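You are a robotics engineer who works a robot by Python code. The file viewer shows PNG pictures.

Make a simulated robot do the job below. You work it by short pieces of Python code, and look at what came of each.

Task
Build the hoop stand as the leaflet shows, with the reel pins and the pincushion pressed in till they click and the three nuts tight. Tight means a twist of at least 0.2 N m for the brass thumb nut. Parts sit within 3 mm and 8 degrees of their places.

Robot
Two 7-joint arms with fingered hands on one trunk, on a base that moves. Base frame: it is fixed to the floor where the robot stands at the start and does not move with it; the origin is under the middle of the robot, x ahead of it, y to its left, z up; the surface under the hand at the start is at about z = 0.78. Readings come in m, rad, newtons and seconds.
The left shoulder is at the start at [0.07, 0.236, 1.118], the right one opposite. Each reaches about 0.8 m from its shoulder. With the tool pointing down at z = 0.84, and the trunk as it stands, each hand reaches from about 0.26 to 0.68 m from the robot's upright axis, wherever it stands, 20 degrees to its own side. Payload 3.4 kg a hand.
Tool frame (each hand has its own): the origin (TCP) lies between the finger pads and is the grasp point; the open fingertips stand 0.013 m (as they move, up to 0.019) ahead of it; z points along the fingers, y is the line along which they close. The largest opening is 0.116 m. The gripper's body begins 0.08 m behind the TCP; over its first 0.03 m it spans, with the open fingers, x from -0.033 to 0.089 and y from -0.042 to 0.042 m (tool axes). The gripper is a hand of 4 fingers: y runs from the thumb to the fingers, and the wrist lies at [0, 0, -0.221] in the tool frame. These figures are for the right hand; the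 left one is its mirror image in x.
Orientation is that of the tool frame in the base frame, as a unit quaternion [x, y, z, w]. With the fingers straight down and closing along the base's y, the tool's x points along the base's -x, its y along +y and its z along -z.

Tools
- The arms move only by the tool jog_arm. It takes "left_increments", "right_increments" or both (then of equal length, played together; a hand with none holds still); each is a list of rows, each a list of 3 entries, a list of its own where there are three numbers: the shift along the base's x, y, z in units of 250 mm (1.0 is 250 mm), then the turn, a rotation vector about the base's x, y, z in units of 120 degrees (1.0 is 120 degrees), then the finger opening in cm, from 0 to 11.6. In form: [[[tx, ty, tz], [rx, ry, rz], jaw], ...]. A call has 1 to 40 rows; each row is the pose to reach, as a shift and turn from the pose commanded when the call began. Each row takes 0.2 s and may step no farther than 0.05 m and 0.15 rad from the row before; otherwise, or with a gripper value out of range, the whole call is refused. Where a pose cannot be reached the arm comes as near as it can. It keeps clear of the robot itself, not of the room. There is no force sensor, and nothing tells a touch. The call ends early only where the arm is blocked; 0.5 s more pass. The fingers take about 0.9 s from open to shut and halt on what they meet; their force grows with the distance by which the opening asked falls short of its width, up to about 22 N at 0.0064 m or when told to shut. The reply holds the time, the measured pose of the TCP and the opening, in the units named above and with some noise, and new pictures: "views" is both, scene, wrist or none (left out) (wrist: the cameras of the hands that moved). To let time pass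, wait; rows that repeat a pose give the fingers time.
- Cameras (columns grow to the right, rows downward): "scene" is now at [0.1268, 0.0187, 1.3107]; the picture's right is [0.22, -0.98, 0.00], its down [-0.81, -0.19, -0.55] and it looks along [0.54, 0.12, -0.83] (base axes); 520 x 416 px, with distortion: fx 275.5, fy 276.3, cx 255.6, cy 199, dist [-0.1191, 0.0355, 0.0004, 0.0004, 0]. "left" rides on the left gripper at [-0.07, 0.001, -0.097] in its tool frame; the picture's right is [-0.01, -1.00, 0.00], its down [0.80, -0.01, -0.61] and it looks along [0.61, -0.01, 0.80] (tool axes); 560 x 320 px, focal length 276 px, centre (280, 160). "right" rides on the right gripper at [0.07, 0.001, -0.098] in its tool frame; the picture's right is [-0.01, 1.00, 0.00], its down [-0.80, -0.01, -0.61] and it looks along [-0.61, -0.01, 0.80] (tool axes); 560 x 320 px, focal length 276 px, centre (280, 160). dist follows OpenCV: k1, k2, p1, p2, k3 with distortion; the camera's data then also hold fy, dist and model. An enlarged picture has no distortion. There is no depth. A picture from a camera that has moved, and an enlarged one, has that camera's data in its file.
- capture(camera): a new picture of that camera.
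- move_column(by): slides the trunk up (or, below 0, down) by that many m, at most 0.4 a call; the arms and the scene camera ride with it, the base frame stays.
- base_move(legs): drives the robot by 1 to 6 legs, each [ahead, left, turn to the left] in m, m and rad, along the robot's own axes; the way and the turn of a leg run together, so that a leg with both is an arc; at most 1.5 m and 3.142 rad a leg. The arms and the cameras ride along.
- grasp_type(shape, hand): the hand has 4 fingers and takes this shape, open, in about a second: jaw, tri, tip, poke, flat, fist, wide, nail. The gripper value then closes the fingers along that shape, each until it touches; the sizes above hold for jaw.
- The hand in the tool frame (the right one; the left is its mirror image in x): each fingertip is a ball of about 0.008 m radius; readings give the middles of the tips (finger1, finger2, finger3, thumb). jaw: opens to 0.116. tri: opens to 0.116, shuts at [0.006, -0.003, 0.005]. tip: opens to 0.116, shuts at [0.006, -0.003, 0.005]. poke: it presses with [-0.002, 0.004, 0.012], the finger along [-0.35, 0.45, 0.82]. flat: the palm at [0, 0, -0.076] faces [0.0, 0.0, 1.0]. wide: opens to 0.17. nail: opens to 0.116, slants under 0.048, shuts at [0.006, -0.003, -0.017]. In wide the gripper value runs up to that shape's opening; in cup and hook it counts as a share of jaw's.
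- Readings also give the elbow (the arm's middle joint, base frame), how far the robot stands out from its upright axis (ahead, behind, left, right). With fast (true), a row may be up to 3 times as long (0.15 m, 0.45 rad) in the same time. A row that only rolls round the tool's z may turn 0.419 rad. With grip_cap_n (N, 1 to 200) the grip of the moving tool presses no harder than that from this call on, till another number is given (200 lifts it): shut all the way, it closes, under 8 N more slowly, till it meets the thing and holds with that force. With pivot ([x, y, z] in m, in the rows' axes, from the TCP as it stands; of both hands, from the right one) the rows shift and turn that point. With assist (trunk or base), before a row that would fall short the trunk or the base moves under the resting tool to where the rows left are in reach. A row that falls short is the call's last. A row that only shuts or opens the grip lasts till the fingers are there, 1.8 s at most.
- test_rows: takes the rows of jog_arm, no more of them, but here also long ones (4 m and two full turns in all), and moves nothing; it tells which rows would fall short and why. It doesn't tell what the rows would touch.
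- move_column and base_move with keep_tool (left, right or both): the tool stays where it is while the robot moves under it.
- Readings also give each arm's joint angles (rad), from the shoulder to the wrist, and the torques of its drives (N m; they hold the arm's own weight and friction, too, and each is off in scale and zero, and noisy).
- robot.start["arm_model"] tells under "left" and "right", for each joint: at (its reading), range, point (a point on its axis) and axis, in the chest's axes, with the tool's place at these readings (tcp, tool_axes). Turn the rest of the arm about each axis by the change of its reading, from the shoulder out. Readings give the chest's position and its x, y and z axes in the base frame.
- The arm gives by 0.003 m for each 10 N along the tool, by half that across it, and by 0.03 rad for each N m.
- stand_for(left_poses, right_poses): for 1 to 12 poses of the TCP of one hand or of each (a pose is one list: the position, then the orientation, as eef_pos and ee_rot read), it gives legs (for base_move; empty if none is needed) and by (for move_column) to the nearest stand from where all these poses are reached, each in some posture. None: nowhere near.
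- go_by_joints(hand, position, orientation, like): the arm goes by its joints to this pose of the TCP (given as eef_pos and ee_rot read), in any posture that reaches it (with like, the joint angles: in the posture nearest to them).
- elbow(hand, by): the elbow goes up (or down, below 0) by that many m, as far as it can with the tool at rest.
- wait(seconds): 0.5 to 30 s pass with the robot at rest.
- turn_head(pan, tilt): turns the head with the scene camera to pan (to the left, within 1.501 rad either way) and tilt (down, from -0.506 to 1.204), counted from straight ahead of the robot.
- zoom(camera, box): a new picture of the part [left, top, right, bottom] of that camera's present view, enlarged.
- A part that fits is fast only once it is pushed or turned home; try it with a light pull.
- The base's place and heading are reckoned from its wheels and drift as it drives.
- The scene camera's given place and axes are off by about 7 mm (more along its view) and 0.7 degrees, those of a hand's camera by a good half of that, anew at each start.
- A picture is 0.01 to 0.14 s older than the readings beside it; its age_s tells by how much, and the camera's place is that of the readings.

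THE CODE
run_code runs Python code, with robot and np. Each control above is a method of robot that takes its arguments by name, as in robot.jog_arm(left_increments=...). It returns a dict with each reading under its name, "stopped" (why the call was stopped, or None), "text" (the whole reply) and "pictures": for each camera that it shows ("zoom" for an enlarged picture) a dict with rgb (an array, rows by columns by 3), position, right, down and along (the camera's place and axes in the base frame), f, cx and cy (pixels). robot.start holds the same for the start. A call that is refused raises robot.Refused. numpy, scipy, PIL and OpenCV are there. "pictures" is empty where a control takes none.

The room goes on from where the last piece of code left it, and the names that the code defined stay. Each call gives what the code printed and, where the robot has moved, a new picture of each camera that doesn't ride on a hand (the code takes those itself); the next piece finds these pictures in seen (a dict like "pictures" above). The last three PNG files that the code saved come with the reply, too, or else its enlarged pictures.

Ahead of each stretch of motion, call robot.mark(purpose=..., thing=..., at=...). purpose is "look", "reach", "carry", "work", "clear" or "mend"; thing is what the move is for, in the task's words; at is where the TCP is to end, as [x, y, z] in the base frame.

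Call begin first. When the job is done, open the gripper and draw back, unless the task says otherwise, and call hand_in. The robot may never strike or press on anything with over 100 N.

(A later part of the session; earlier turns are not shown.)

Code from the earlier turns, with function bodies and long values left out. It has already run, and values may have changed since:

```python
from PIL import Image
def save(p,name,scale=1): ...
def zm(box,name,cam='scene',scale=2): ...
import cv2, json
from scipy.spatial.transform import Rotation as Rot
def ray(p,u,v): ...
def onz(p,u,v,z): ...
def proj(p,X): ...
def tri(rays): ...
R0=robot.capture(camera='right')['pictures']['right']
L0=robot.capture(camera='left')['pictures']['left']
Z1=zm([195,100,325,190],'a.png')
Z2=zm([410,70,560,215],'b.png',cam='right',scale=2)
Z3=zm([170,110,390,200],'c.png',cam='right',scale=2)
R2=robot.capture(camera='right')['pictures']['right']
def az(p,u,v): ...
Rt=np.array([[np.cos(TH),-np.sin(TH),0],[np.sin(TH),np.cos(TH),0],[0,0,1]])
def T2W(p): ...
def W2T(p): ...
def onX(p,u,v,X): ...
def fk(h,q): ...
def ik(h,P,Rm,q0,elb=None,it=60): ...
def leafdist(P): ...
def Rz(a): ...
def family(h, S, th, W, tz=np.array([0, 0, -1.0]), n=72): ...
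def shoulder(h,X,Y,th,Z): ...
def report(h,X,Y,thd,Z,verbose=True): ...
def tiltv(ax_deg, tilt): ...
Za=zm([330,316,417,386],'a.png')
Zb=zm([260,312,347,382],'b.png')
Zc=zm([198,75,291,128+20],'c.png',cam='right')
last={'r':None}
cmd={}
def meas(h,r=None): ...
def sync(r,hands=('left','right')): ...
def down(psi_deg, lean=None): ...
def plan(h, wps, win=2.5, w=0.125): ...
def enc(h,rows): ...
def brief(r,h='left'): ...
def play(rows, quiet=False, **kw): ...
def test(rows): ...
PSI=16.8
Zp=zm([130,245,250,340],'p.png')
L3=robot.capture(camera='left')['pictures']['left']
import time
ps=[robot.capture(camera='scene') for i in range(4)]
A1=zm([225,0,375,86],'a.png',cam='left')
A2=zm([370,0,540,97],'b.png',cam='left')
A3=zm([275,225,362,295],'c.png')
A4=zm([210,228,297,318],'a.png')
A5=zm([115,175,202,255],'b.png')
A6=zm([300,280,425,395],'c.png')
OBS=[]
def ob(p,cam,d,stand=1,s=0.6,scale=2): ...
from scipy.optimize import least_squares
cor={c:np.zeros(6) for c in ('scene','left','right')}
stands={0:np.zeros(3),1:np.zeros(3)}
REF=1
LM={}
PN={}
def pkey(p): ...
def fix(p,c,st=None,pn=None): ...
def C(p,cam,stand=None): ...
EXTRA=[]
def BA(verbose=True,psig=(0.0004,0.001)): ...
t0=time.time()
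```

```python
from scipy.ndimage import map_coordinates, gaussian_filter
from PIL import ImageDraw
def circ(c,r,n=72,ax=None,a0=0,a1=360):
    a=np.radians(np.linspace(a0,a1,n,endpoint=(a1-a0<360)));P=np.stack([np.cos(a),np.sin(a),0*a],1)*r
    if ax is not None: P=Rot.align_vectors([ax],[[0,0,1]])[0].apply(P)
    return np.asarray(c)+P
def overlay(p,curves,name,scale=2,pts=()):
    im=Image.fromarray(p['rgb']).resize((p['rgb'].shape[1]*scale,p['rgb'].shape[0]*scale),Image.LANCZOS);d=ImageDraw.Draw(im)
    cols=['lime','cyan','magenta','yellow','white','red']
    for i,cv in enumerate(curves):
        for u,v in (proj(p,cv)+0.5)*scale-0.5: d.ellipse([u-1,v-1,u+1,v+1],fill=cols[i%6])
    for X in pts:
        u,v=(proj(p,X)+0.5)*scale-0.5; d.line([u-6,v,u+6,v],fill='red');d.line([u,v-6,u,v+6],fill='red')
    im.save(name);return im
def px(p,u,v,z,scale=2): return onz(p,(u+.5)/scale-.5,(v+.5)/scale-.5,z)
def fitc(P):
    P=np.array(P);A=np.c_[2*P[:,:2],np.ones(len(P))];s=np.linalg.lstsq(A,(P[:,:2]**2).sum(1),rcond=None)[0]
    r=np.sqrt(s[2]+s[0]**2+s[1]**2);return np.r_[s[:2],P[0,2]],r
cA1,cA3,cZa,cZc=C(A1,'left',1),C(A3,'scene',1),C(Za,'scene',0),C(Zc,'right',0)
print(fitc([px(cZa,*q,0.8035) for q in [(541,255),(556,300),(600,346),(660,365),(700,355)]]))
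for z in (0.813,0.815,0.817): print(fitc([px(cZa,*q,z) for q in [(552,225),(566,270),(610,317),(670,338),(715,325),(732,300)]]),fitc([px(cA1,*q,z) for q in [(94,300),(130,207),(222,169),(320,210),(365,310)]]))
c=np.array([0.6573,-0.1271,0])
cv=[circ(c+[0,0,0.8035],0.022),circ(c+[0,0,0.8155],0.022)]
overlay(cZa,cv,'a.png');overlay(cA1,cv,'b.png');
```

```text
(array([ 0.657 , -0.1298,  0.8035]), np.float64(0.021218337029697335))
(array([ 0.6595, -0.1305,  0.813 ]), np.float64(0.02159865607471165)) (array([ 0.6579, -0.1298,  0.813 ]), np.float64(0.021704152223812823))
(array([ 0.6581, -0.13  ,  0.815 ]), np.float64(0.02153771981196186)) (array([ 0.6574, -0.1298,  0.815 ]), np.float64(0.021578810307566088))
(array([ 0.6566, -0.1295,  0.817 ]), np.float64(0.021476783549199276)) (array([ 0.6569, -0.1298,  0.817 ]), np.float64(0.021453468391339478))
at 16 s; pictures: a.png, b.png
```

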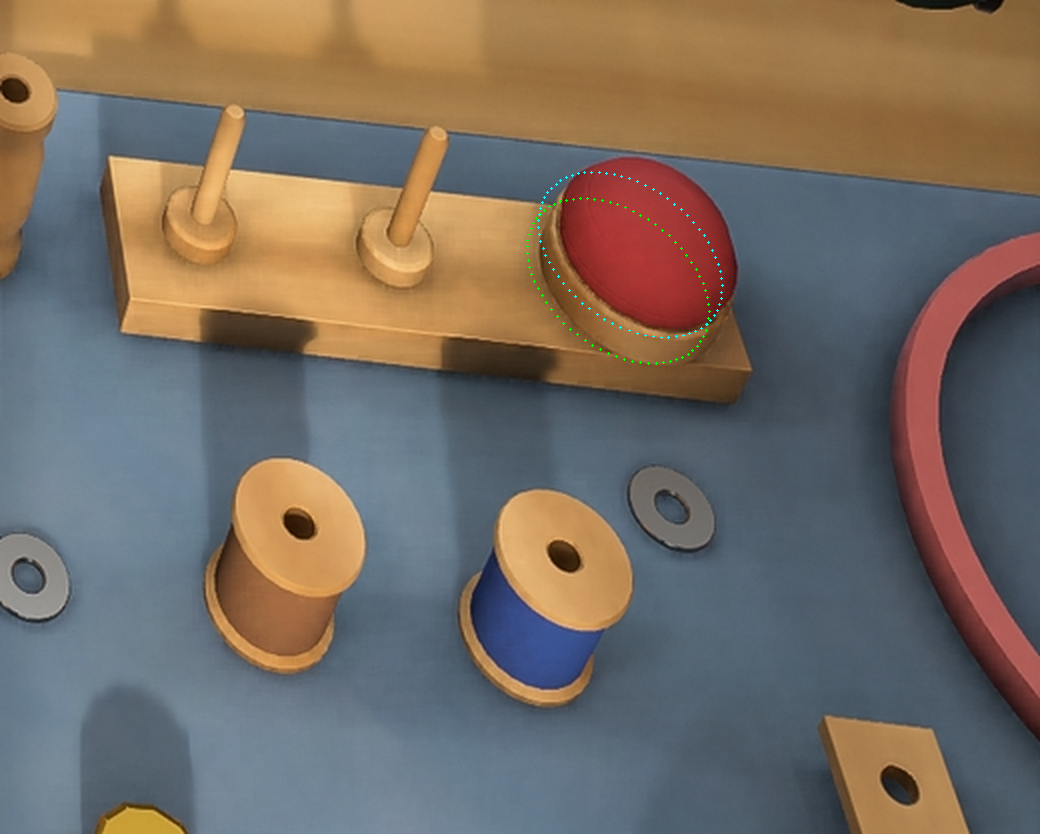

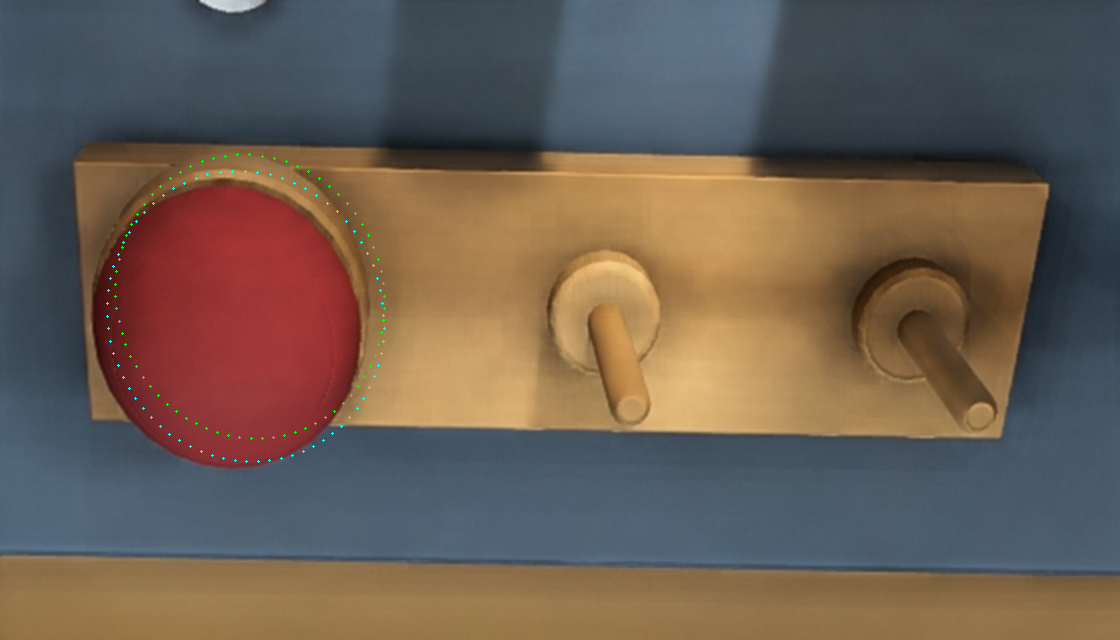

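```python
H='left'
def go(wps,resync=True,win=2.5,w=0.125,chk=False,quiet=False,**kw):
    if resync: cmd[H]=meas(H)
    rows={H:plan(H,wps,win,w)}
    if chk:
        t=test(rows)
        if not t.startswith('every row'): print(t);return None
    return play(rows,quiet=quiet,**kw)
def look(X,mag=4,cam='left',name=None,scale=2):
    p=robot.capture(camera=cam)['pictures'][cam];u,v=proj(C(p,cam),X);h_,w_=p['rgb'].shape[:2]
    a,b=w_/mag/2,h_/mag/2;u=np.clip(u,a,w_-a);v=np.clip(v,b,h_-b)
    z=robot.zoom(camera=cam,box=[int(round(u-a)),int(round(v-b)),int(round(u+a)),int(round(v+b))])['pictures']['zoom']
    if name: save(z,name,scale)
    return z
def full(cam='left',name='a.png',scale=2):
    p=robot.capture(camera=cam)['pictures'][cam]
    if name: save(p,name,scale)
    return p
PC=np.array([0.657,-0.1298,0.8035])
robot.mark(purpose='reach',thing='pincushion',at=[0.657,-0.130,0.818])
r=go([dict(p=[0.657,-0.130,0.93],R=down(PSI+90),j=5.6,v=0.03),dict(p=[0.657,-0.130,0.868],v=0.02)],chk=True)
print(r['left_fingertips'])
B0=full();B1=look(PC+[0,0.03,0.01],2,name='b.png')
```

```text
t=20.0 stop=None left p=[ 0.656  -0.1305  0.8683] err_mm=[-1.  -0.5  0.3] rot_err_deg=[0.16 0.02 0.03] w=0.0559
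   q=[0.977, 0.065, -1.515, 1.087, 1.03, -1.319, 1.513] tq=[11.32, -2.35, 4.11, 2.51, -0.07, 0.12, 0.0] elbowT=[ 0.5481 -0.0265  1.1777] chest=[0.206, -0.0493, 1.3314]
[[-0.0186, 0.036, 0.0052], [0.019, 0.0356, 0.004], [0.0192, -0.0357, 0.0055], [-0.0185, -0.036, 0.0046]]
at 20 s; pictures: scene, a.png, b.png
```

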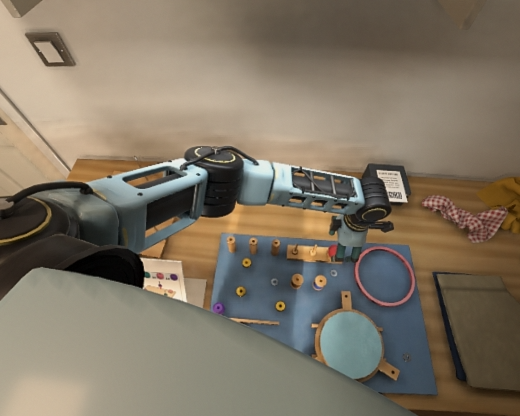

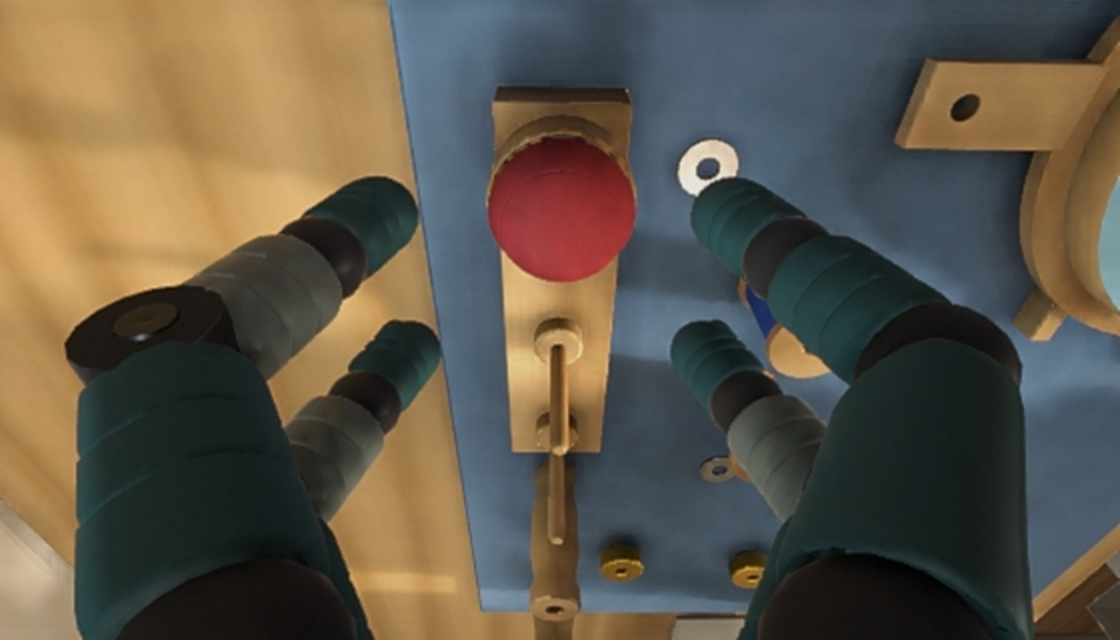

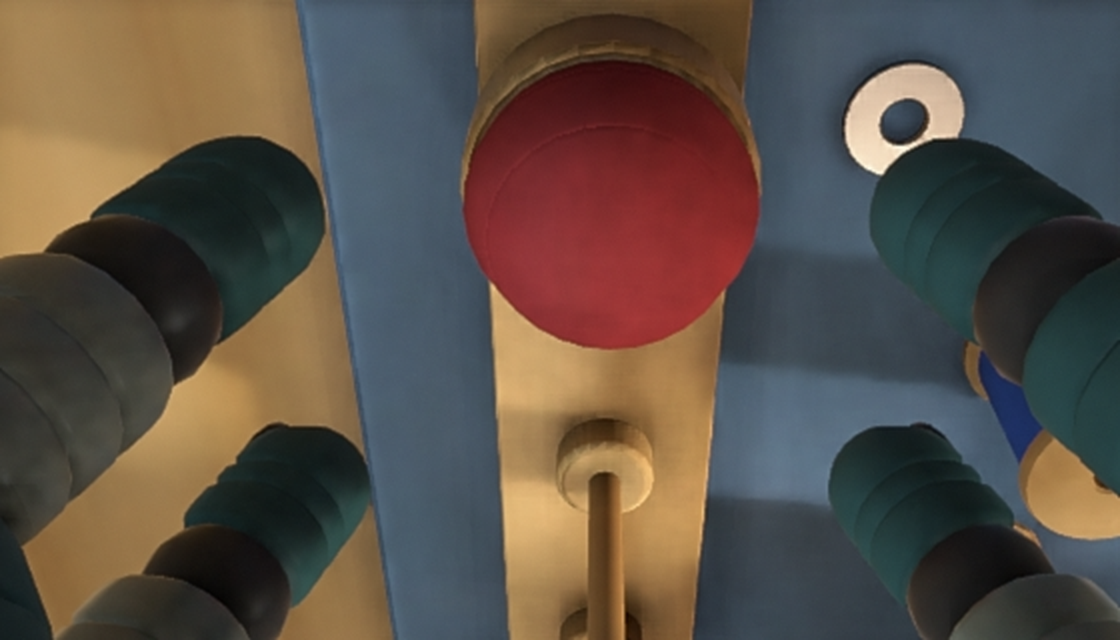

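```python
from scipy.optimize import minimize
def rectify(p,X,half,res,ax=None):
    n=int(half/res);g=np.arange(-n,n+1)*res
    Rm=Rt if ax is None else Rot.align_vectors([ax],[[0,0,1]])[0].as_matrix()@Rt
    gx,gy=np.meshgrid(g,g,indexing='ij');P=np.asarray(X)+np.stack([gx,gy,0*gx],-1)@Rm.T
    uv=proj(p,P).astype(np.float32)
    im=cv2.remap(p['rgb'],uv[...,0],uv[...,1],cv2.INTER_CUBIC,borderMode=cv2.BORDER_REPLICATE)
    return im,n,Rm
SHEET=[]
def cfit(p,X,r,pol=1,srch=0.003,dr=0.15,arc=(0,360),label='',ax=None,res=None,sm=1.2):
    # p corrected picture; circle in plane through X; pol +1: brighter outside, -1 darker outside, 0 any colour edge. arc in table azimuth degrees
    res=res or max(r/45,0.00008);im,n,Rm=rectify(p,X,r*(1+dr)+srch+0.002,res,ax)
    f=np.sqrt(im.astype(float)+4)
    if pol!=0: f=f.mean(-1,keepdims=True)
    gx=gaussian_filter(f,(sm,sm,0),order=(1,0,0));gy=gaussian_filter(f,(sm,sm,0),order=(0,1,0))
    arcs=arc if isinstance(arc[0],(tuple,list)) else [arc]
    a=np.radians(np.concatenate([np.arange(a0,a1,4.) for a0,a1 in arcs]));ca,sa=np.cos(a),np.sin(a)
    def sc(cx,cy,rr,order=1):
        cx,cy,rr=[np.asarray(t,float)[...,None] for t in (cx,cy,rr)]
        I=cx+rr*ca;J=cy+rr*sa
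        g=np.stack([map_coordinates(gx[...,k],[I,J],order=order)*ca+map_coordinates(gy[...,k],[I,J],order=order)*sa for k in range(f.shape[2])],-1)
        g=np.linalg.norm(g,axis=-1) if pol==0 else g[...,0]*pol
        return (np.sign(g)*np.sqrt(np.abs(g))).mean(-1)
    s=srch/res;st=max(1.,s/16);gr=np.arange(-s,s+.1,st)
    CX,CY,RR=np.meshgrid(n+gr,n+gr,np.linspace(r*(1-dr),r*(1+dr),7 if dr>0 else 1)/res,indexing='ij')
    S=sc(CX,CY,RR);i=np.unravel_index(S.argmax(),S.shape);x0=np.array([CX[i],CY[i],RR[i]])
    fun=(lambda x:-sc(*x)) if dr>0 else (lambda x:-sc(x[0],x[1],r/res))
    o=minimize(fun,x0,method='Nelder-Mead',options=dict(initial_simplex=x0+np.vstack([np.zeros(3),np.eye(3)*0.8]),xatol=0.02,fatol=1e-5));x=o.x
    if dr==0: x[2]=r/res
    c=np.asarray(X)+Rm@np.array([(x[0]-n)*res,(x[1]-n)*res,0])
    k=256/im.shape[0];t=Image.fromarray(im[::-1,::-1]).resize((256,256),Image.BICUBIC);d=ImageDraw.Draw(t)
    for aa in a[::3]:
        u=(2*n-(x[1]+x[2]*np.sin(aa))+.5)*k;v=(2*n-(x[0]+x[2]*np.cos(aa))+.5)*k;d.rectangle([u-.7,v-.7,u+.7,v+.7],fill='lime')
    d.text((3,3),f'{label} r={x[2]*res*1000:.2f} s={-o.fun:.2f}',fill='yellow');SHEET.append(t)
    return c,x[2]*res,-o.fun
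def sheet(name='s.png',cols=4):
    n=len(SHEET);W=Image.new('RGB',(256*min(cols,n),256*((n+cols-1)//cols)))
    for i,t in enumerate(SHEET): W.paste(t,(256*(i%cols),256*(i//cols)))
    W.save(name);SHEET.clear()
def addob(p,cam,name,Xc,s=0.5,stand=None):
    stand=REF if stand is None else stand
    OBS.append(dict(p={a:b for a,b in p.items() if a!='rgb'},cam=cam,stand=stand,name=name,uv=proj(C(p,cam,stand),Xc),s=s))
def holeob(name,r,pol=1,cam='left',mag=4,add=True,X=None,s=0.6,**kw):
    X=LM[name] if X is None else X
    p=look(X,mag,cam);c,rr,sc=cfit(C(p,cam,REF),X,r,pol,label=name,**kw)
    if add: addob(p,cam,name,c,s)
    print(name,c,'d_mm',(c-X)*1000,'r',round(rr*1000,2),'s',round(sc,2));return c
for nme,r_,pol in (('w2',0.0037,1),('earF',0.004,1),('sp3',0.0035,1),('nut1',0.0033,1),('w1',0.0037,0)): holeob(nme,r_,pol)
sheet()
B2=zm([220,25,360,105],'a.png',cam='left');B3=zm([190,195,390,309],'b.png',cam='left')
```

```text
w2 [ 0.6132 -0.1461  0.7885] d_mm [ 2.6196 -2.3492  0.    ] r 3.94 s 0.13
earF [ 0.5547 -0.1835  0.8045] d_mm [-0.6734  2.9367  0.    ] r 3.38 s 0.17
sp3 [0.612  0.0323 0.8567] d_mm [0.6716 3.3808 0.    ] r 3.28 s 0.1
nut1 [0.5493 0.0896 0.8004] d_mm [-2.5354 -1.2575  0.    ] r 3.24 s 0.22
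w1 [0.5329 0.0013 0.7886] d_mm [ 1.8547 -0.2831  0.    ] r 3.49 s 0.54
at 20 s; pictures: s.png, a.png, b.png
```

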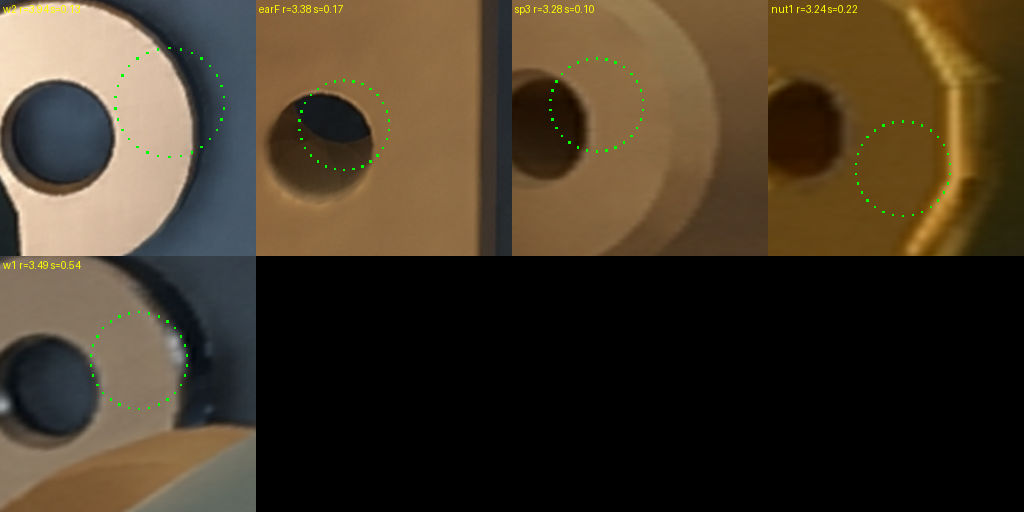

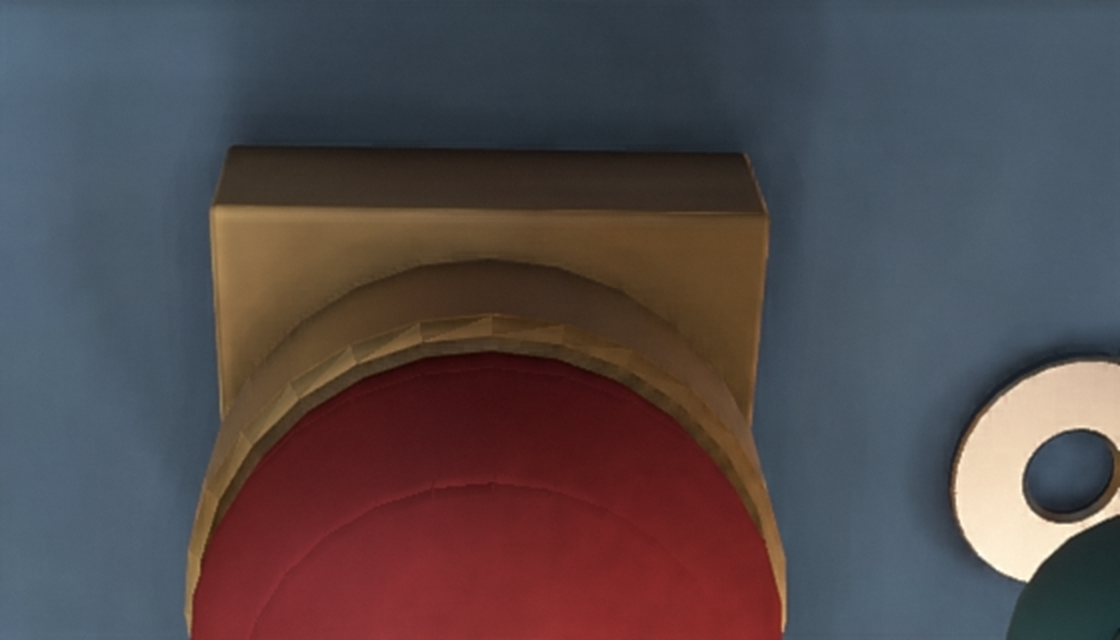

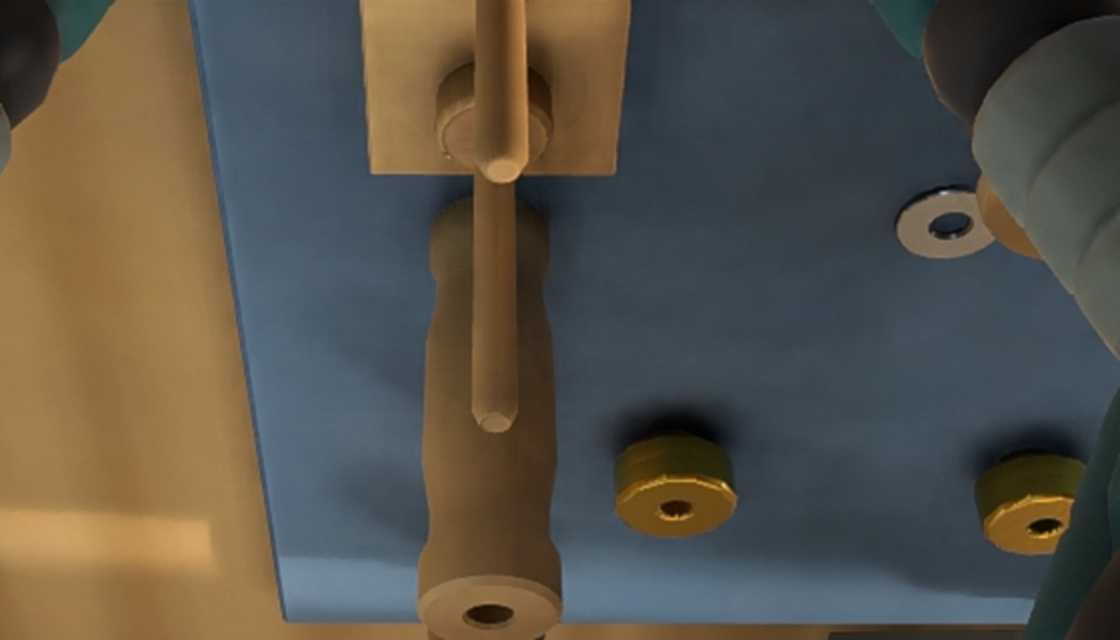

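```python
del OBS[-5:]
ob(B2,'left',dict(hFR=(211,207),hNR=(768,212)),s=1.0)
ob(B3,'left',dict(hFL=(370,174),hNL=(616,175),pin2top=(502,170),pin1top=(495,423),sp3=(489,614),nut1=(677,510),nut2=(1045,526),w1=(951,226),matFL=(284,621)))
ob(B0,'left',dict(w2=(708,169),earF=(964,107)),s=0.4)
BA(False)
for nme,r_,pol in (('w2',0.0037,1),('earF',0.004,1),('sp3',0.0035,1)): holeob(nme,r_,pol)
sheet();BA(['hFR','hNR','hFL','hNL','w1','w2','pin1top','pin2top','sp3','pch','tipR'])
```

```text
rms 0.49493630762339397 pose noise rms mm/mrad [0.0849 0.1085 0.1199 0.3753 0.2479 0.4664]
scene [-5.6687 -1.0408 -5.2723] [-0.3089 -0.1686 -0.2117] sd [1.7148 1.8342 1.6769] [0.1356 0.1428 0.1177]
left [ 0.3396  0.7456 -1.5472] [-0.4809  0.1681  0.2928] sd [0.6647 1.232  1.534 ] [0.1118 0.1134 0.1289]
right [-0.6136 -1.517  -2.1262] [ 0.1128  0.1359 -0.1585] sd [1.1764 1.4631 1.5737] [0.134  0.1341 0.1337]
{0: array([-0.0012,  0.0002,  0.    ]), 1: array([0., 0., 0.])}
w2 [ 0.6081 -0.142   0.7916] d_mm [-0.1017  0.2929  0.    ] r 4.1 s 1.29
earF [ 0.553  -0.1847  0.8071] d_mm [-0.4435  0.25    0.    ] r 3.81 s 0.85
sp3 [0.6089 0.0293 0.8592] d_mm [-0.0889 -0.1735  0.    ] r 3.3 s 0.7
rms 0.5088538477384891 pose noise rms mm/mrad [0.0841 0.1085 0.1175 0.3707 0.2469 0.4644]
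scene [-5.5947 -0.8489 -5.3775] [-0.2909 -0.1762 -0.209 ] sd [1.7106 1.8278 1.6769] [0.1346 0.1429 0.1177]
left [ 0.312   0.7042 -1.6701] [-0.4947  0.1762  0.2986] sd [0.6606 1.2304 1.5351] [0.1105 0.1132 0.1287]
right [-0.6735 -1.536  -2.1753] [ 0.1084  0.1452 -0.152 ] sd [1.1762 1.4614 1.5769] [0.1337 0.1342 0.1337]
{0: array([-0.0012,  0.0002,  0.0001]), 1: array([0., 0., 0.])}
hFL      [0.6377 0.0013 0.8058] T [ 0.6109 -0.183 ] sd [0.6 0.6 2.2]
hFR      [ 0.6809 -0.1467  0.8063] T [ 0.6094 -0.3373] sd [0.6 0.6 2.4]
hNL      [ 0.5996 -0.0093  0.8051] T [ 0.5714 -0.1822] sd [0.6 0.6 2.2]
hNR      [ 0.6432 -0.1576  0.8055] T [ 0.5702 -0.3368] sd [0.6 0.5 2.2]
pch      [0.6912 0.402  0.8039] T [0.7779 0.1851] sd [2.2 2.1 3.6]
pin1top  [ 0.6242 -0.023   0.8605] T [ 0.5909 -0.2024] sd [0.6 0.5 2.1]
pin2top  [ 0.6381 -0.0708  0.8604] T [ 0.5904 -0.2522] sd [0.6 0.5 2.1]
sp3      [0.609  0.0295 0.8592] T [ 0.5915 -0.1478] sd [0.6 0.6 2.1]
tipR     [0.5436 0.3736 0.922 ] T [0.6284 0.2006] sd [1.6 1.8 2.8]
w1       [0.5291 0.0023 0.7917] T [ 0.5072 -0.1507] sd [0.7 0.6 2.2]
w2       [ 0.6082 -0.1421  0.7917] T [ 0.5411 -0.3118] sd [0.6 0.5 2.2]
at 20 s; pictures: s.png
```

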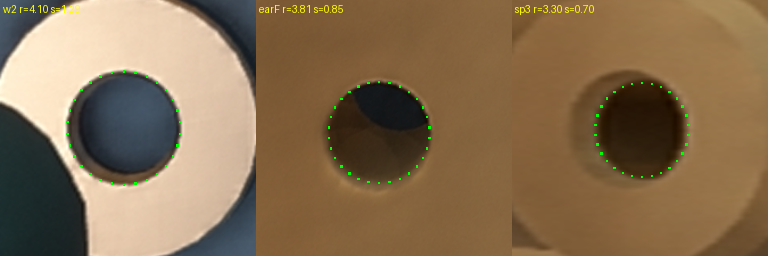

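```python
def toolpose(p,cam='left'):
    # tool pose implied by a (raw) hand picture's camera data
    B=np.stack([p['right'],p['down'],p['along']],1);U,_,Vt=np.linalg.svd(B);B=U@Vt
    Rm=B@CB.T;return np.array(p['position'])-Rm@CT,Rm
# nominal mount, averaged from readings
def mount_from(p,r):
    pos,R=meas('left',r);Rm=R.as_matrix();B=np.stack([p['right'],p['down'],p['along']],1)
    return Rm.T@(np.array(p['position'])-pos),Rm.T@B
CT,CB=mount_from(B0,last['r']);print(CT,CB)
print(mount_from(L0,robot.start))
U,_,Vt=np.linalg.svd(CB+mount_from(L0,robot.start)[1]);CB=U@Vt;CT=(CT+mount_from(L0,robot.start)[0])/2
def toolcam(p,c=None):
    q=dict(p);q.update(position=CT,right=CB[:,0],down=CB[:,1],along=CB[:,2]);return fix(q,cor['left'] if c is None else c)
def sph(q,c,r=0.008):
    d=c-q['position'];L=np.linalg.norm(d);d/=L
    return circ(c-d*r*r/L,r*np.sqrt(1-(r/L)**2),60,ax=d)
q=toolcam(B1);tips=np.array(last['r']['left_fingertips'])
overlay(q,[sph(q,t) for t in tips],'a.png');
```

```text
[-0.0691  0.0018 -0.0969] [[-0.0092  0.7951  0.6065]
 [-1.     -0.0069 -0.0059]
 [-0.0005 -0.6065  0.7951]]
(array([-0.069 ,  0.0023, -0.0966]), array([[-0.0099,  0.7947,  0.607 ],
       [-1.    , -0.0068, -0.0075],
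       [-0.0019, -0.607 ,  0.7947]]))
at 20 s; pictures: a.png
```

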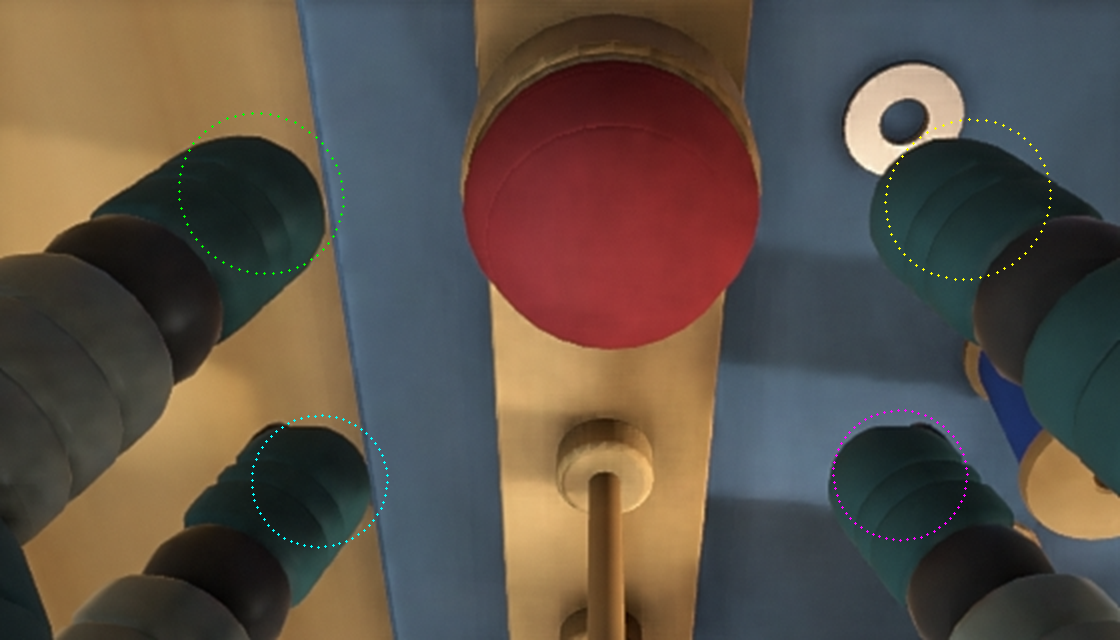

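```python
B1n={a:b for a,b in B1.items() if a!='rgb'}
tc=tips.mean(0);q=toolcam(B1);uv_t=proj(q,tc)+np.array([-7.1,8.0]);dep_t=(tc-q['position'])@q['along']-0.0012
def ex_tips(L,c):
    q=toolcam(B1n,c['left']);return np.r_[(proj(q,tc)-uv_t)/2.0,((tc-q['position'])@q['along']-dep_t)/0.0015]
EXTRA[:]=[ex_tips]
BA(['hFR','hNR','w2','pin1top','pin2top','sp3','pch','tipR']);print(ex_tips(LM,cor))
cB2=C(B2,'left',1);zb=(LM['hFR'][2]+LM['hNR'][2])/2
for z in (0.010,0.011,0.012): print(z,fitc([px(cB2,*q,zb+z) for q in [(186,610),(205,490),(290,385),(353,346),(491,314),(630,349),(765,490),(787,600)]]))
print(fitc([px(cB2,*q,zb) for q in [(250,380),(300,328),(365,285),(425,267),(490,259),(555,268),(620,288),(680,330)]]))
```

```text
rms 0.515954911949388 pose noise rms mm/mrad [0.1169 0.1829 0.1363 0.4002 0.3316 0.4403]
scene [-6.7954 -0.1392 -4.4147] [-0.378  -0.1322 -0.2013] sd [1.6737 1.705  1.4387] [0.1305 0.1416 0.1176]
left [ 1.3401 -0.7286 -0.0278] [-0.4127  0.1148  0.3023] sd [0.5342 0.4971 0.8321] [0.1042 0.1096 0.129 ]
right [ 0.0361 -2.9983 -0.9668] [ 0.156   0.0916 -0.1486] sd [1.1402 1.247  1.0631] [0.1341 0.1321 0.1335]
{0: array([-0.0016,  0.0001,  0.0002]), 1: array([0., 0., 0.])}
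hFR      [ 0.6802 -0.1468  0.8033] T [ 0.6087 -0.3371] sd [0.5 0.5 1.3]
hNR      [ 0.6424 -0.1578  0.8027] T [ 0.5693 -0.3367] sd [0.5 0.5 1.1]
pch      [0.6905 0.4025 0.8011] T [0.7774 0.1857] sd [2.2 2.1 3.1]
pin1top  [ 0.6235 -0.0229  0.8578] T [ 0.5902 -0.2021] sd [0.5 0.5 1. ]
pin2top  [ 0.6374 -0.0707  0.8578] T [ 0.5897 -0.2519] sd [0.5 0.5 1. ]
sp3      [0.6082 0.0297 0.8565] T [ 0.5909 -0.1473] sd [0.6 0.6 1. ]
tipR     [0.5429 0.3743 0.9194] T [0.6279 0.2014] sd [1.6 1.7 2.2]
w2       [ 0.6073 -0.1422  0.789 ] T [ 0.5403 -0.3117] sd [0.5 0.5 1.1]
[ 1.5811 -0.5872 -0.282 ]
0.01 (array([ 0.6538, -0.127 ,  0.813 ]), np.float64(0.02238807300841251))
0.011 (array([ 0.6539, -0.1274,  0.814 ]), np.float64(0.022240098418923035))
0.012 (array([ 0.6541, -0.1279,  0.815 ]), np.float64(0.02209212382942965))
(array([ 0.6538, -0.1279,  0.803 ]), np.float64(0.02211155678038097))
at 20 s; pictures: none, as the robot has not moved
```

```python
def grip(j,cap=None,n=1,quiet=False):
    kw={} if cap is None else dict(grip_cap_n=cap)
    r=play({H:[(cmd[H][0],cmd[H][1],j)]*n},quiet=quiet,**kw)
    if not quiet: print('   tips',r[H+'_fingertips'])
    return r
r=go([dict(p=[0.6540,-0.1278,0.845],R=down(PSI+90),v=0.02),dict(p=[0.6540,-0.1278,0.818],v=0.012)],win=2)
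r=grip(0,cap=200)
G1=look(meas(H)[0],2.5,name='a.png')
```

```text
t=21.6 stop=None left p=[ 0.6529 -0.1266  0.8154] err_mm=[-1.1  1.2 -2.6] rot_err_deg=[-0.09  0.07 -0.13] w=0.0559
   q=[0.897, -0.003, -1.531, 0.899, 0.993, -1.196, 1.433] tq=[11.08, -2.4, 3.46, 2.56, -0.02, 0.12, 0.01] elbowT=[ 0.5263 -0.0343  1.1633] chest=[0.2059, -0.0494, 1.3314]
t=23.2 stop=None left p=[ 0.6531 -0.1278  0.8169] err_mm=[-0.9  0.  -1.1] rot_err_deg=[-0.    0.   -0.13] w=0.0261
   q=[0.899, -0.003, -1.529, 0.901, 0.993, -1.197, 1.435] tq=[9.9, -2.69, 3.15, 1.99, 0.03, 0.06, -0.04] elbowT=[ 0.5263 -0.0343  1.1633] chest=[0.2053, -0.0493, 1.3315]
   tips [[-0.0194, 0.0236, 0.0045], [0.0191, 0.0192, 0.0049], [0.019, -0.0194, 0.0051], [-0.0193, -0.0218, 0.0043]]
at 23 s; pictures: scene, a.png
```

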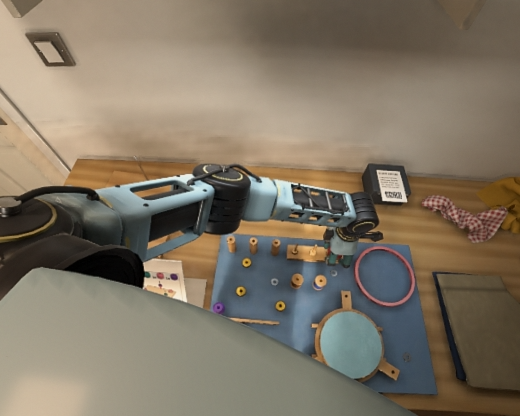

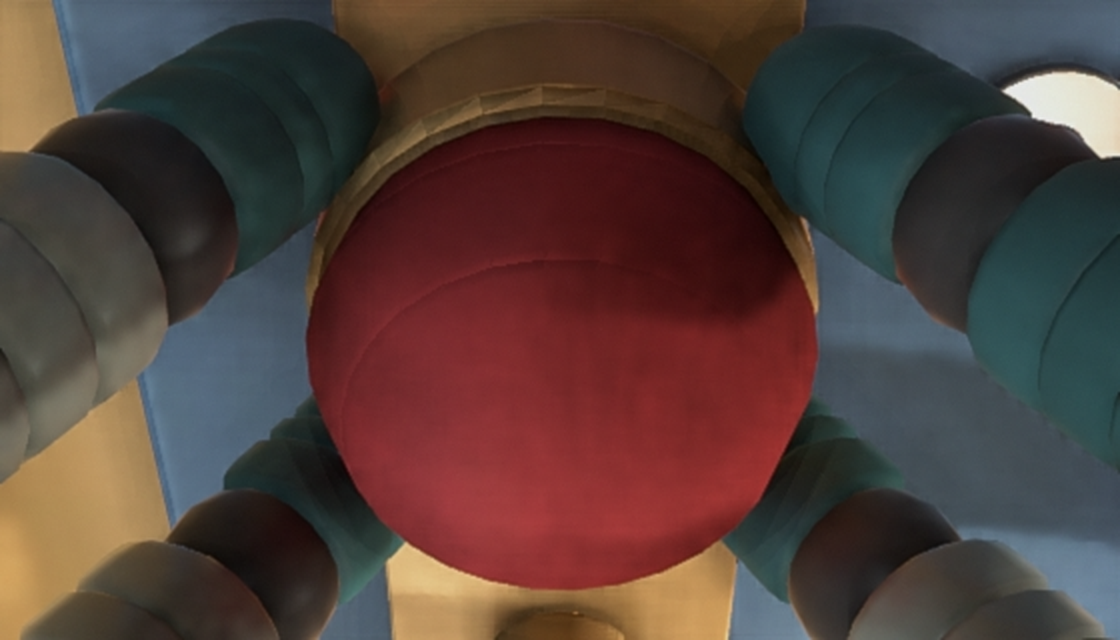

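```python
def chestT(r=None):
    r=r or last['r'];return np.array(r['chest position']),np.array(r['chest axes']).T
def predict(rows,q=None,r=None,verbose=True):
    r=r or last['r'];cp,cR=chestT(r);q=np.array(r['left_joint angles'] if q is None else q);out=[]
    for p,R,j in rows:
        q,e,pts=ik('left',cR.T@(p-cp),cR.T@R.as_matrix(),q,it=8)
        P=(pts@cR.T+cp)@Rt;s=np.linspace(0,1,12)[:,None]
        tcpT=W2T(p);arm=np.vstack([P[1]*(1-s)+P[3]*s,P[3]*(1-s)+P[5]*s,P[5]*(1-s)+(P[5]*0.36+tcpT*0.64)*s])
        cl=min(leafdist(arm).min()-0.048,leafdist(P[3][None])[0]-0.065)
        sh=np.where(arm[:,0]>0.57,1.39-arm[:,2]-0.06,1).min()
        out.append((q,e,P[3],cl,sh))
    if verbose:
        i=int(np.argmin([o[3] for o in out]))
        print('pred q',out[-1][0].round(2),'elbow',out[-1][2],'max ik err',round(max(o[1] for o in out),4),'min leaf clearance',round(out[i][3],3),'at row',i,'of',len(out),'end',round(out[-1][3],3),'shelf',round(min(o[4] for o in out),3))
    return out
sv=cmd[H];cmd[H]=(np.array([0.6264,-0.108,1.0623]),down(PSI))
predict(plan(H,[dict(p=[0.657,-0.130,0.93],R=down(PSI+90),v=0.03),dict(p=[0.657,-0.130,0.868],v=0.02)]),q=[1.339,0.298,-1.464,1.665,1.356,-1.625,0.216]);cmd[H]=sv
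p0=cmd[H][0];pch=LM['pch']
wp=[dict(p=p0+[0,0,0.03],v=0.012),dict(p=p0+[0,0,0.10],v=0.03),dict(p=T2W([0.74,-0.02,0.925])),dict(p=pch+T2W([0,-0.02,0])+[0,0,0.10],v=0.035),dict(p=pch+[0,0,0.065],v=0.015)]
predict(plan(H,wp));print(test({H:plan(H,wp)}))
```

```text
pred q [ 0.99  0.07 -1.52  1.08  1.04 -1.31  1.5 ] elbow [ 0.5466 -0.0273  1.182 ] max ik err 0.0 min leaf clearance 0.102 at row 18 of 19 end 0.102 shelf 0.049
pred q [ 0.81  1.2  -1.36  1.18  1.51 -1.01  0.41] elbow [0.5311 0.2601 1.2512] max ik err 0.0 min leaf clearance 0.085 at row 0 of 24 end 0.147 shelf 0.089
every row is in reach
left fingertips at the last pose, as now bent (base frame): [[0.717, 0.391, 0.861], [0.704, 0.426, 0.861], [0.667, 0.415, 0.861], [0.675, 0.378, 0.862]]
at 23 s; pictures: scene
```

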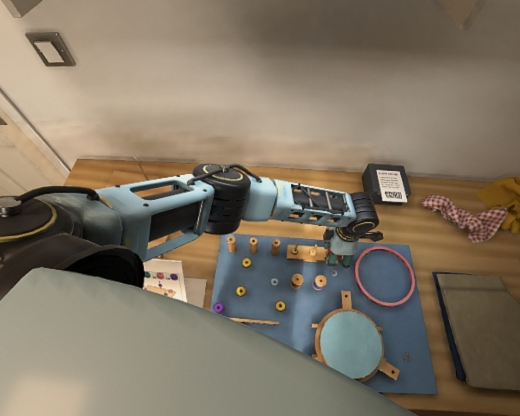

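```python
robot.mark(purpose='carry',thing='pincushion',at=[float(pch[0]),float(pch[1]),0.816])
wp=[dict(p=p0+[0,0,0.03],v=0.012),dict(p=p0+[0,0,0.11],v=0.03),dict(p=T2W([0.74,-0.02,0.935])),dict(p=pch+[0,0,0.125],v=0.035)]
r=go(wp,resync=False);print(r['left_fingertips'])
C0=full();G2=look(meas(H)[0],2.5,name='b.png');full('scene','c.png');
```

```text
t=29.0 stop=None left p=[0.6908 0.4049 0.9267] err_mm=[0.2725 2.4355 0.6373] rot_err_deg=[-0.25  0.04 -0.13] w=0.0237
   q=[0.866, 1.344, -1.302, 1.384, 1.499, -1.127, 0.469] tq=[7.17, 6.81, 5.26, 0.23, 0.03, 0.02, -0.02] elbowT=[0.5231 0.2895 1.2775] chest=[0.2058, -0.0444, 1.3315]
[[-0.019, 0.0179, 0.004], [0.0189, 0.0158, 0.0037], [0.0197, -0.0162, 0.0044], [-0.0193, -0.0165, 0.0025]]
at 29 s; pictures: scene, a.png, b.png, c.png
```

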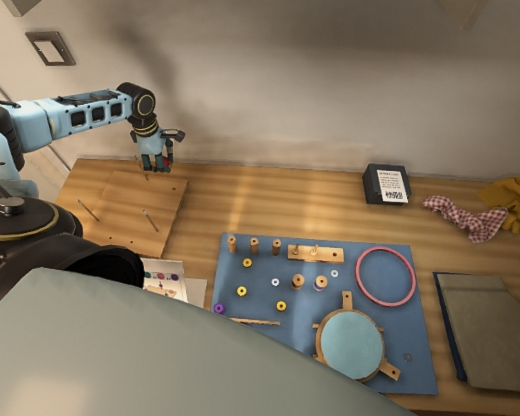

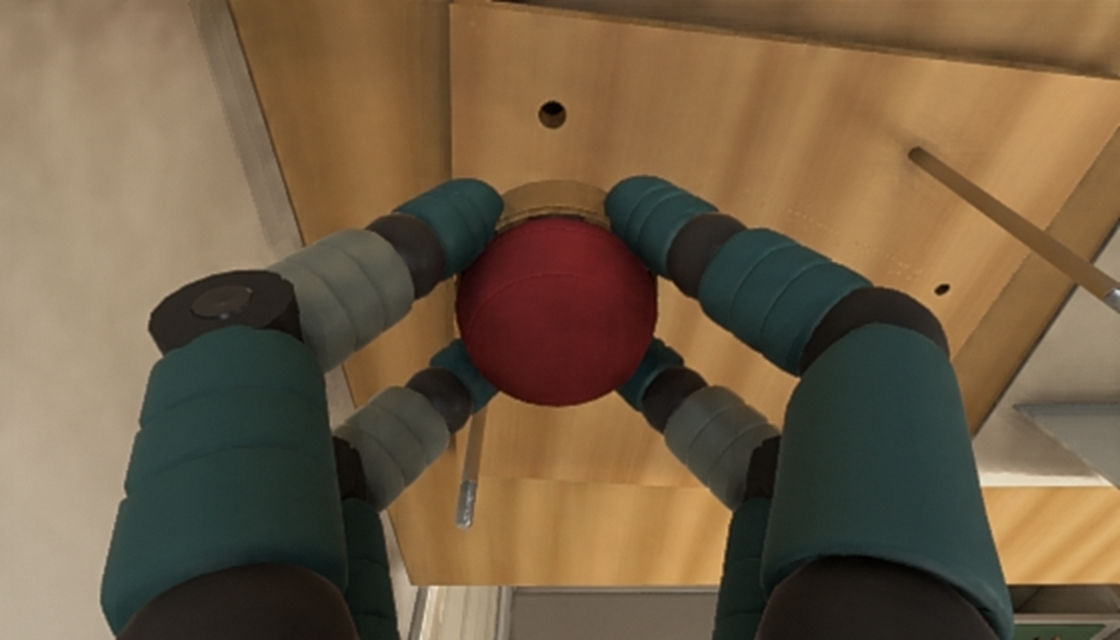

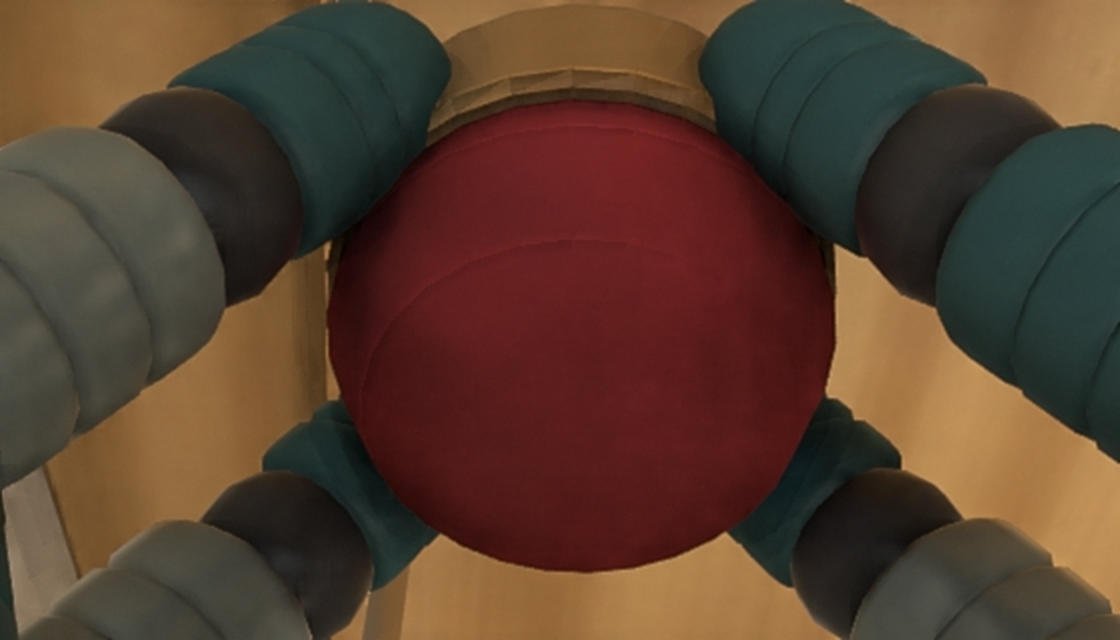

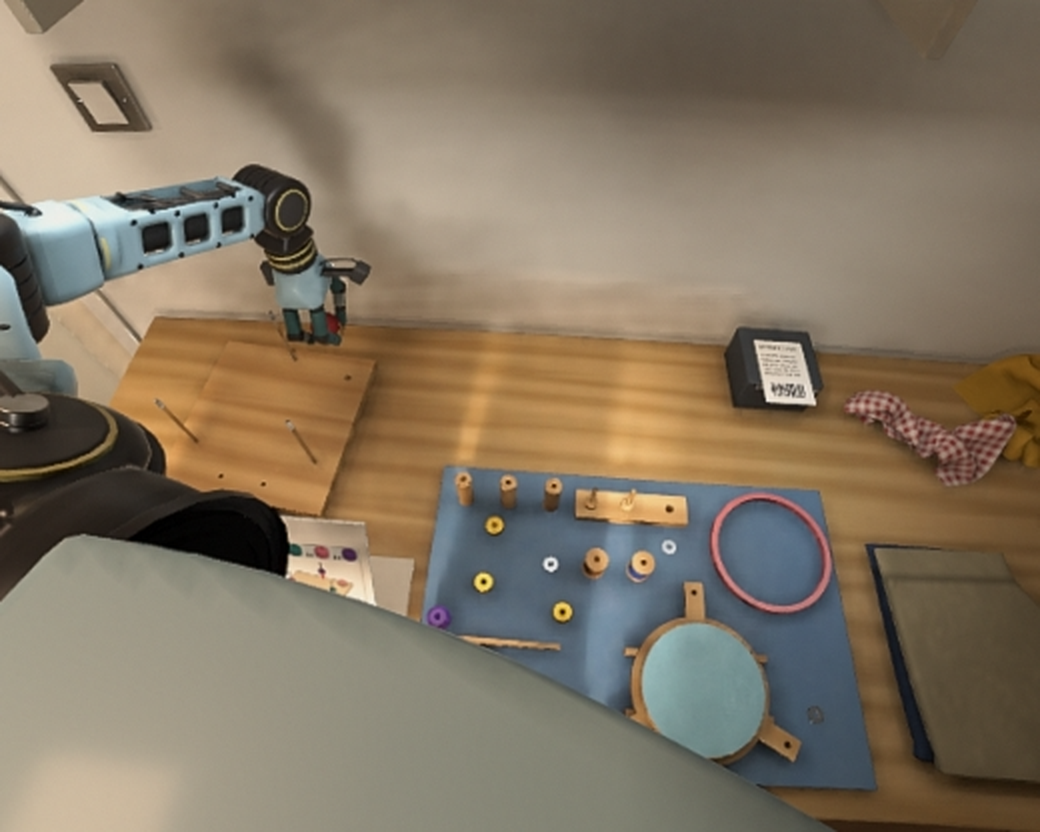

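```python
LM['hR'][2]=0.801;LM['hR']=px(C(C0,'left'),942,289,0.801)
holeob('pch',0.005,1,srch=0.005);holeob('hR',0.0035,1,srch=0.005)
S5=full('scene',None);LM['hL']=px(C(S5,'scene'),221,476,0.801)
for n_,r_ in (('pch',.005),('hR',.0035),('hL',.0035)): holeob(n_,r_,1,cam='scene',mag=6,srch=0.006)
sheet()
C1=zm([70,150,195,250],'a.png')
C2=zm([190,0,340,86],'b.png',cam='left')
```

```text
pch [0.6911 0.4029 0.8011] d_mm [0.5237 0.4384 0.    ] r 5.44 s 0.93
hR [0.4843 0.4272 0.801 ] d_mm [-0.4962  0.3638  0.    ] r 3.46 s 0.93
pch [0.6906 0.4017 0.8011] d_mm [ 0.1189 -0.7755  0.    ] r 5.44 s 0.72
hR [0.4825 0.4265 0.801 ] d_mm [-2.2066 -0.4137  0.    ] r 3.46 s 0.76
hL [0.4691 0.4949 0.801 ] d_mm [-0.1432 -0.5573  0.    ] r 3.43 s 0.76
at 29 s; pictures: s.png, a.png, b.png
```

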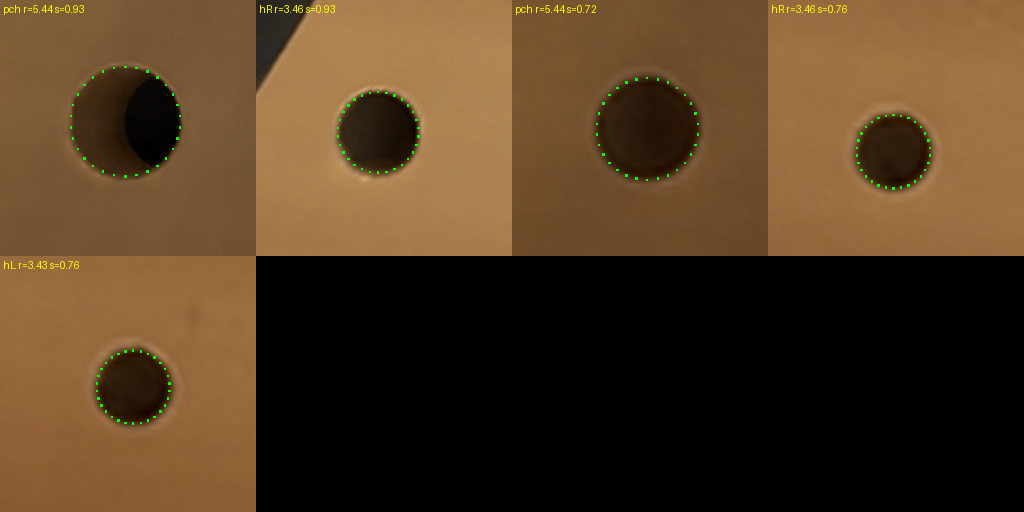

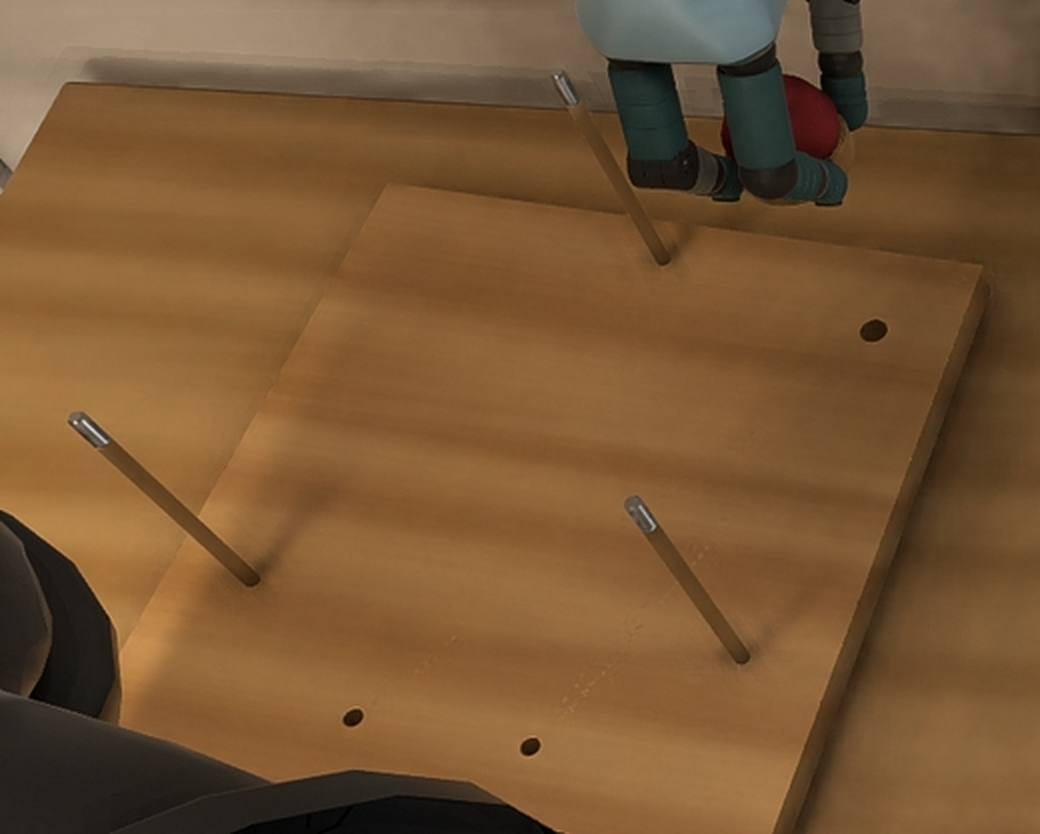

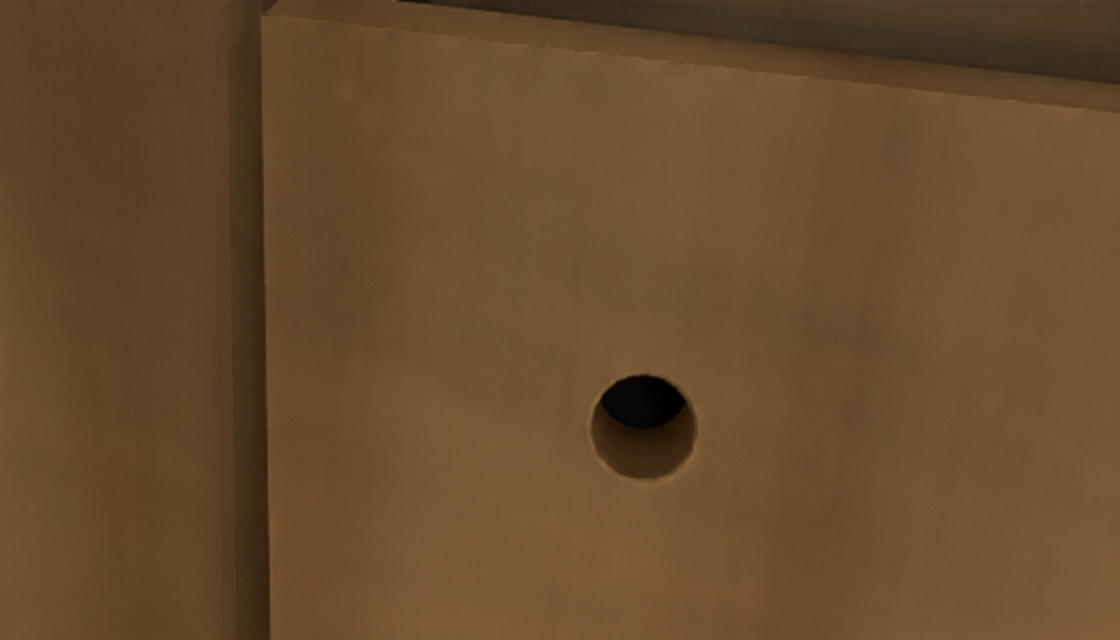

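```python
C3=zm([400,60,560,165],'a.png',cam='left')
C4=zm([175,190,315,270],'b.png',cam='left')
C5=zm([120,135,207,205],'c.png')
```

```text
at 29 s; pictures: a.png, b.png, c.png
```

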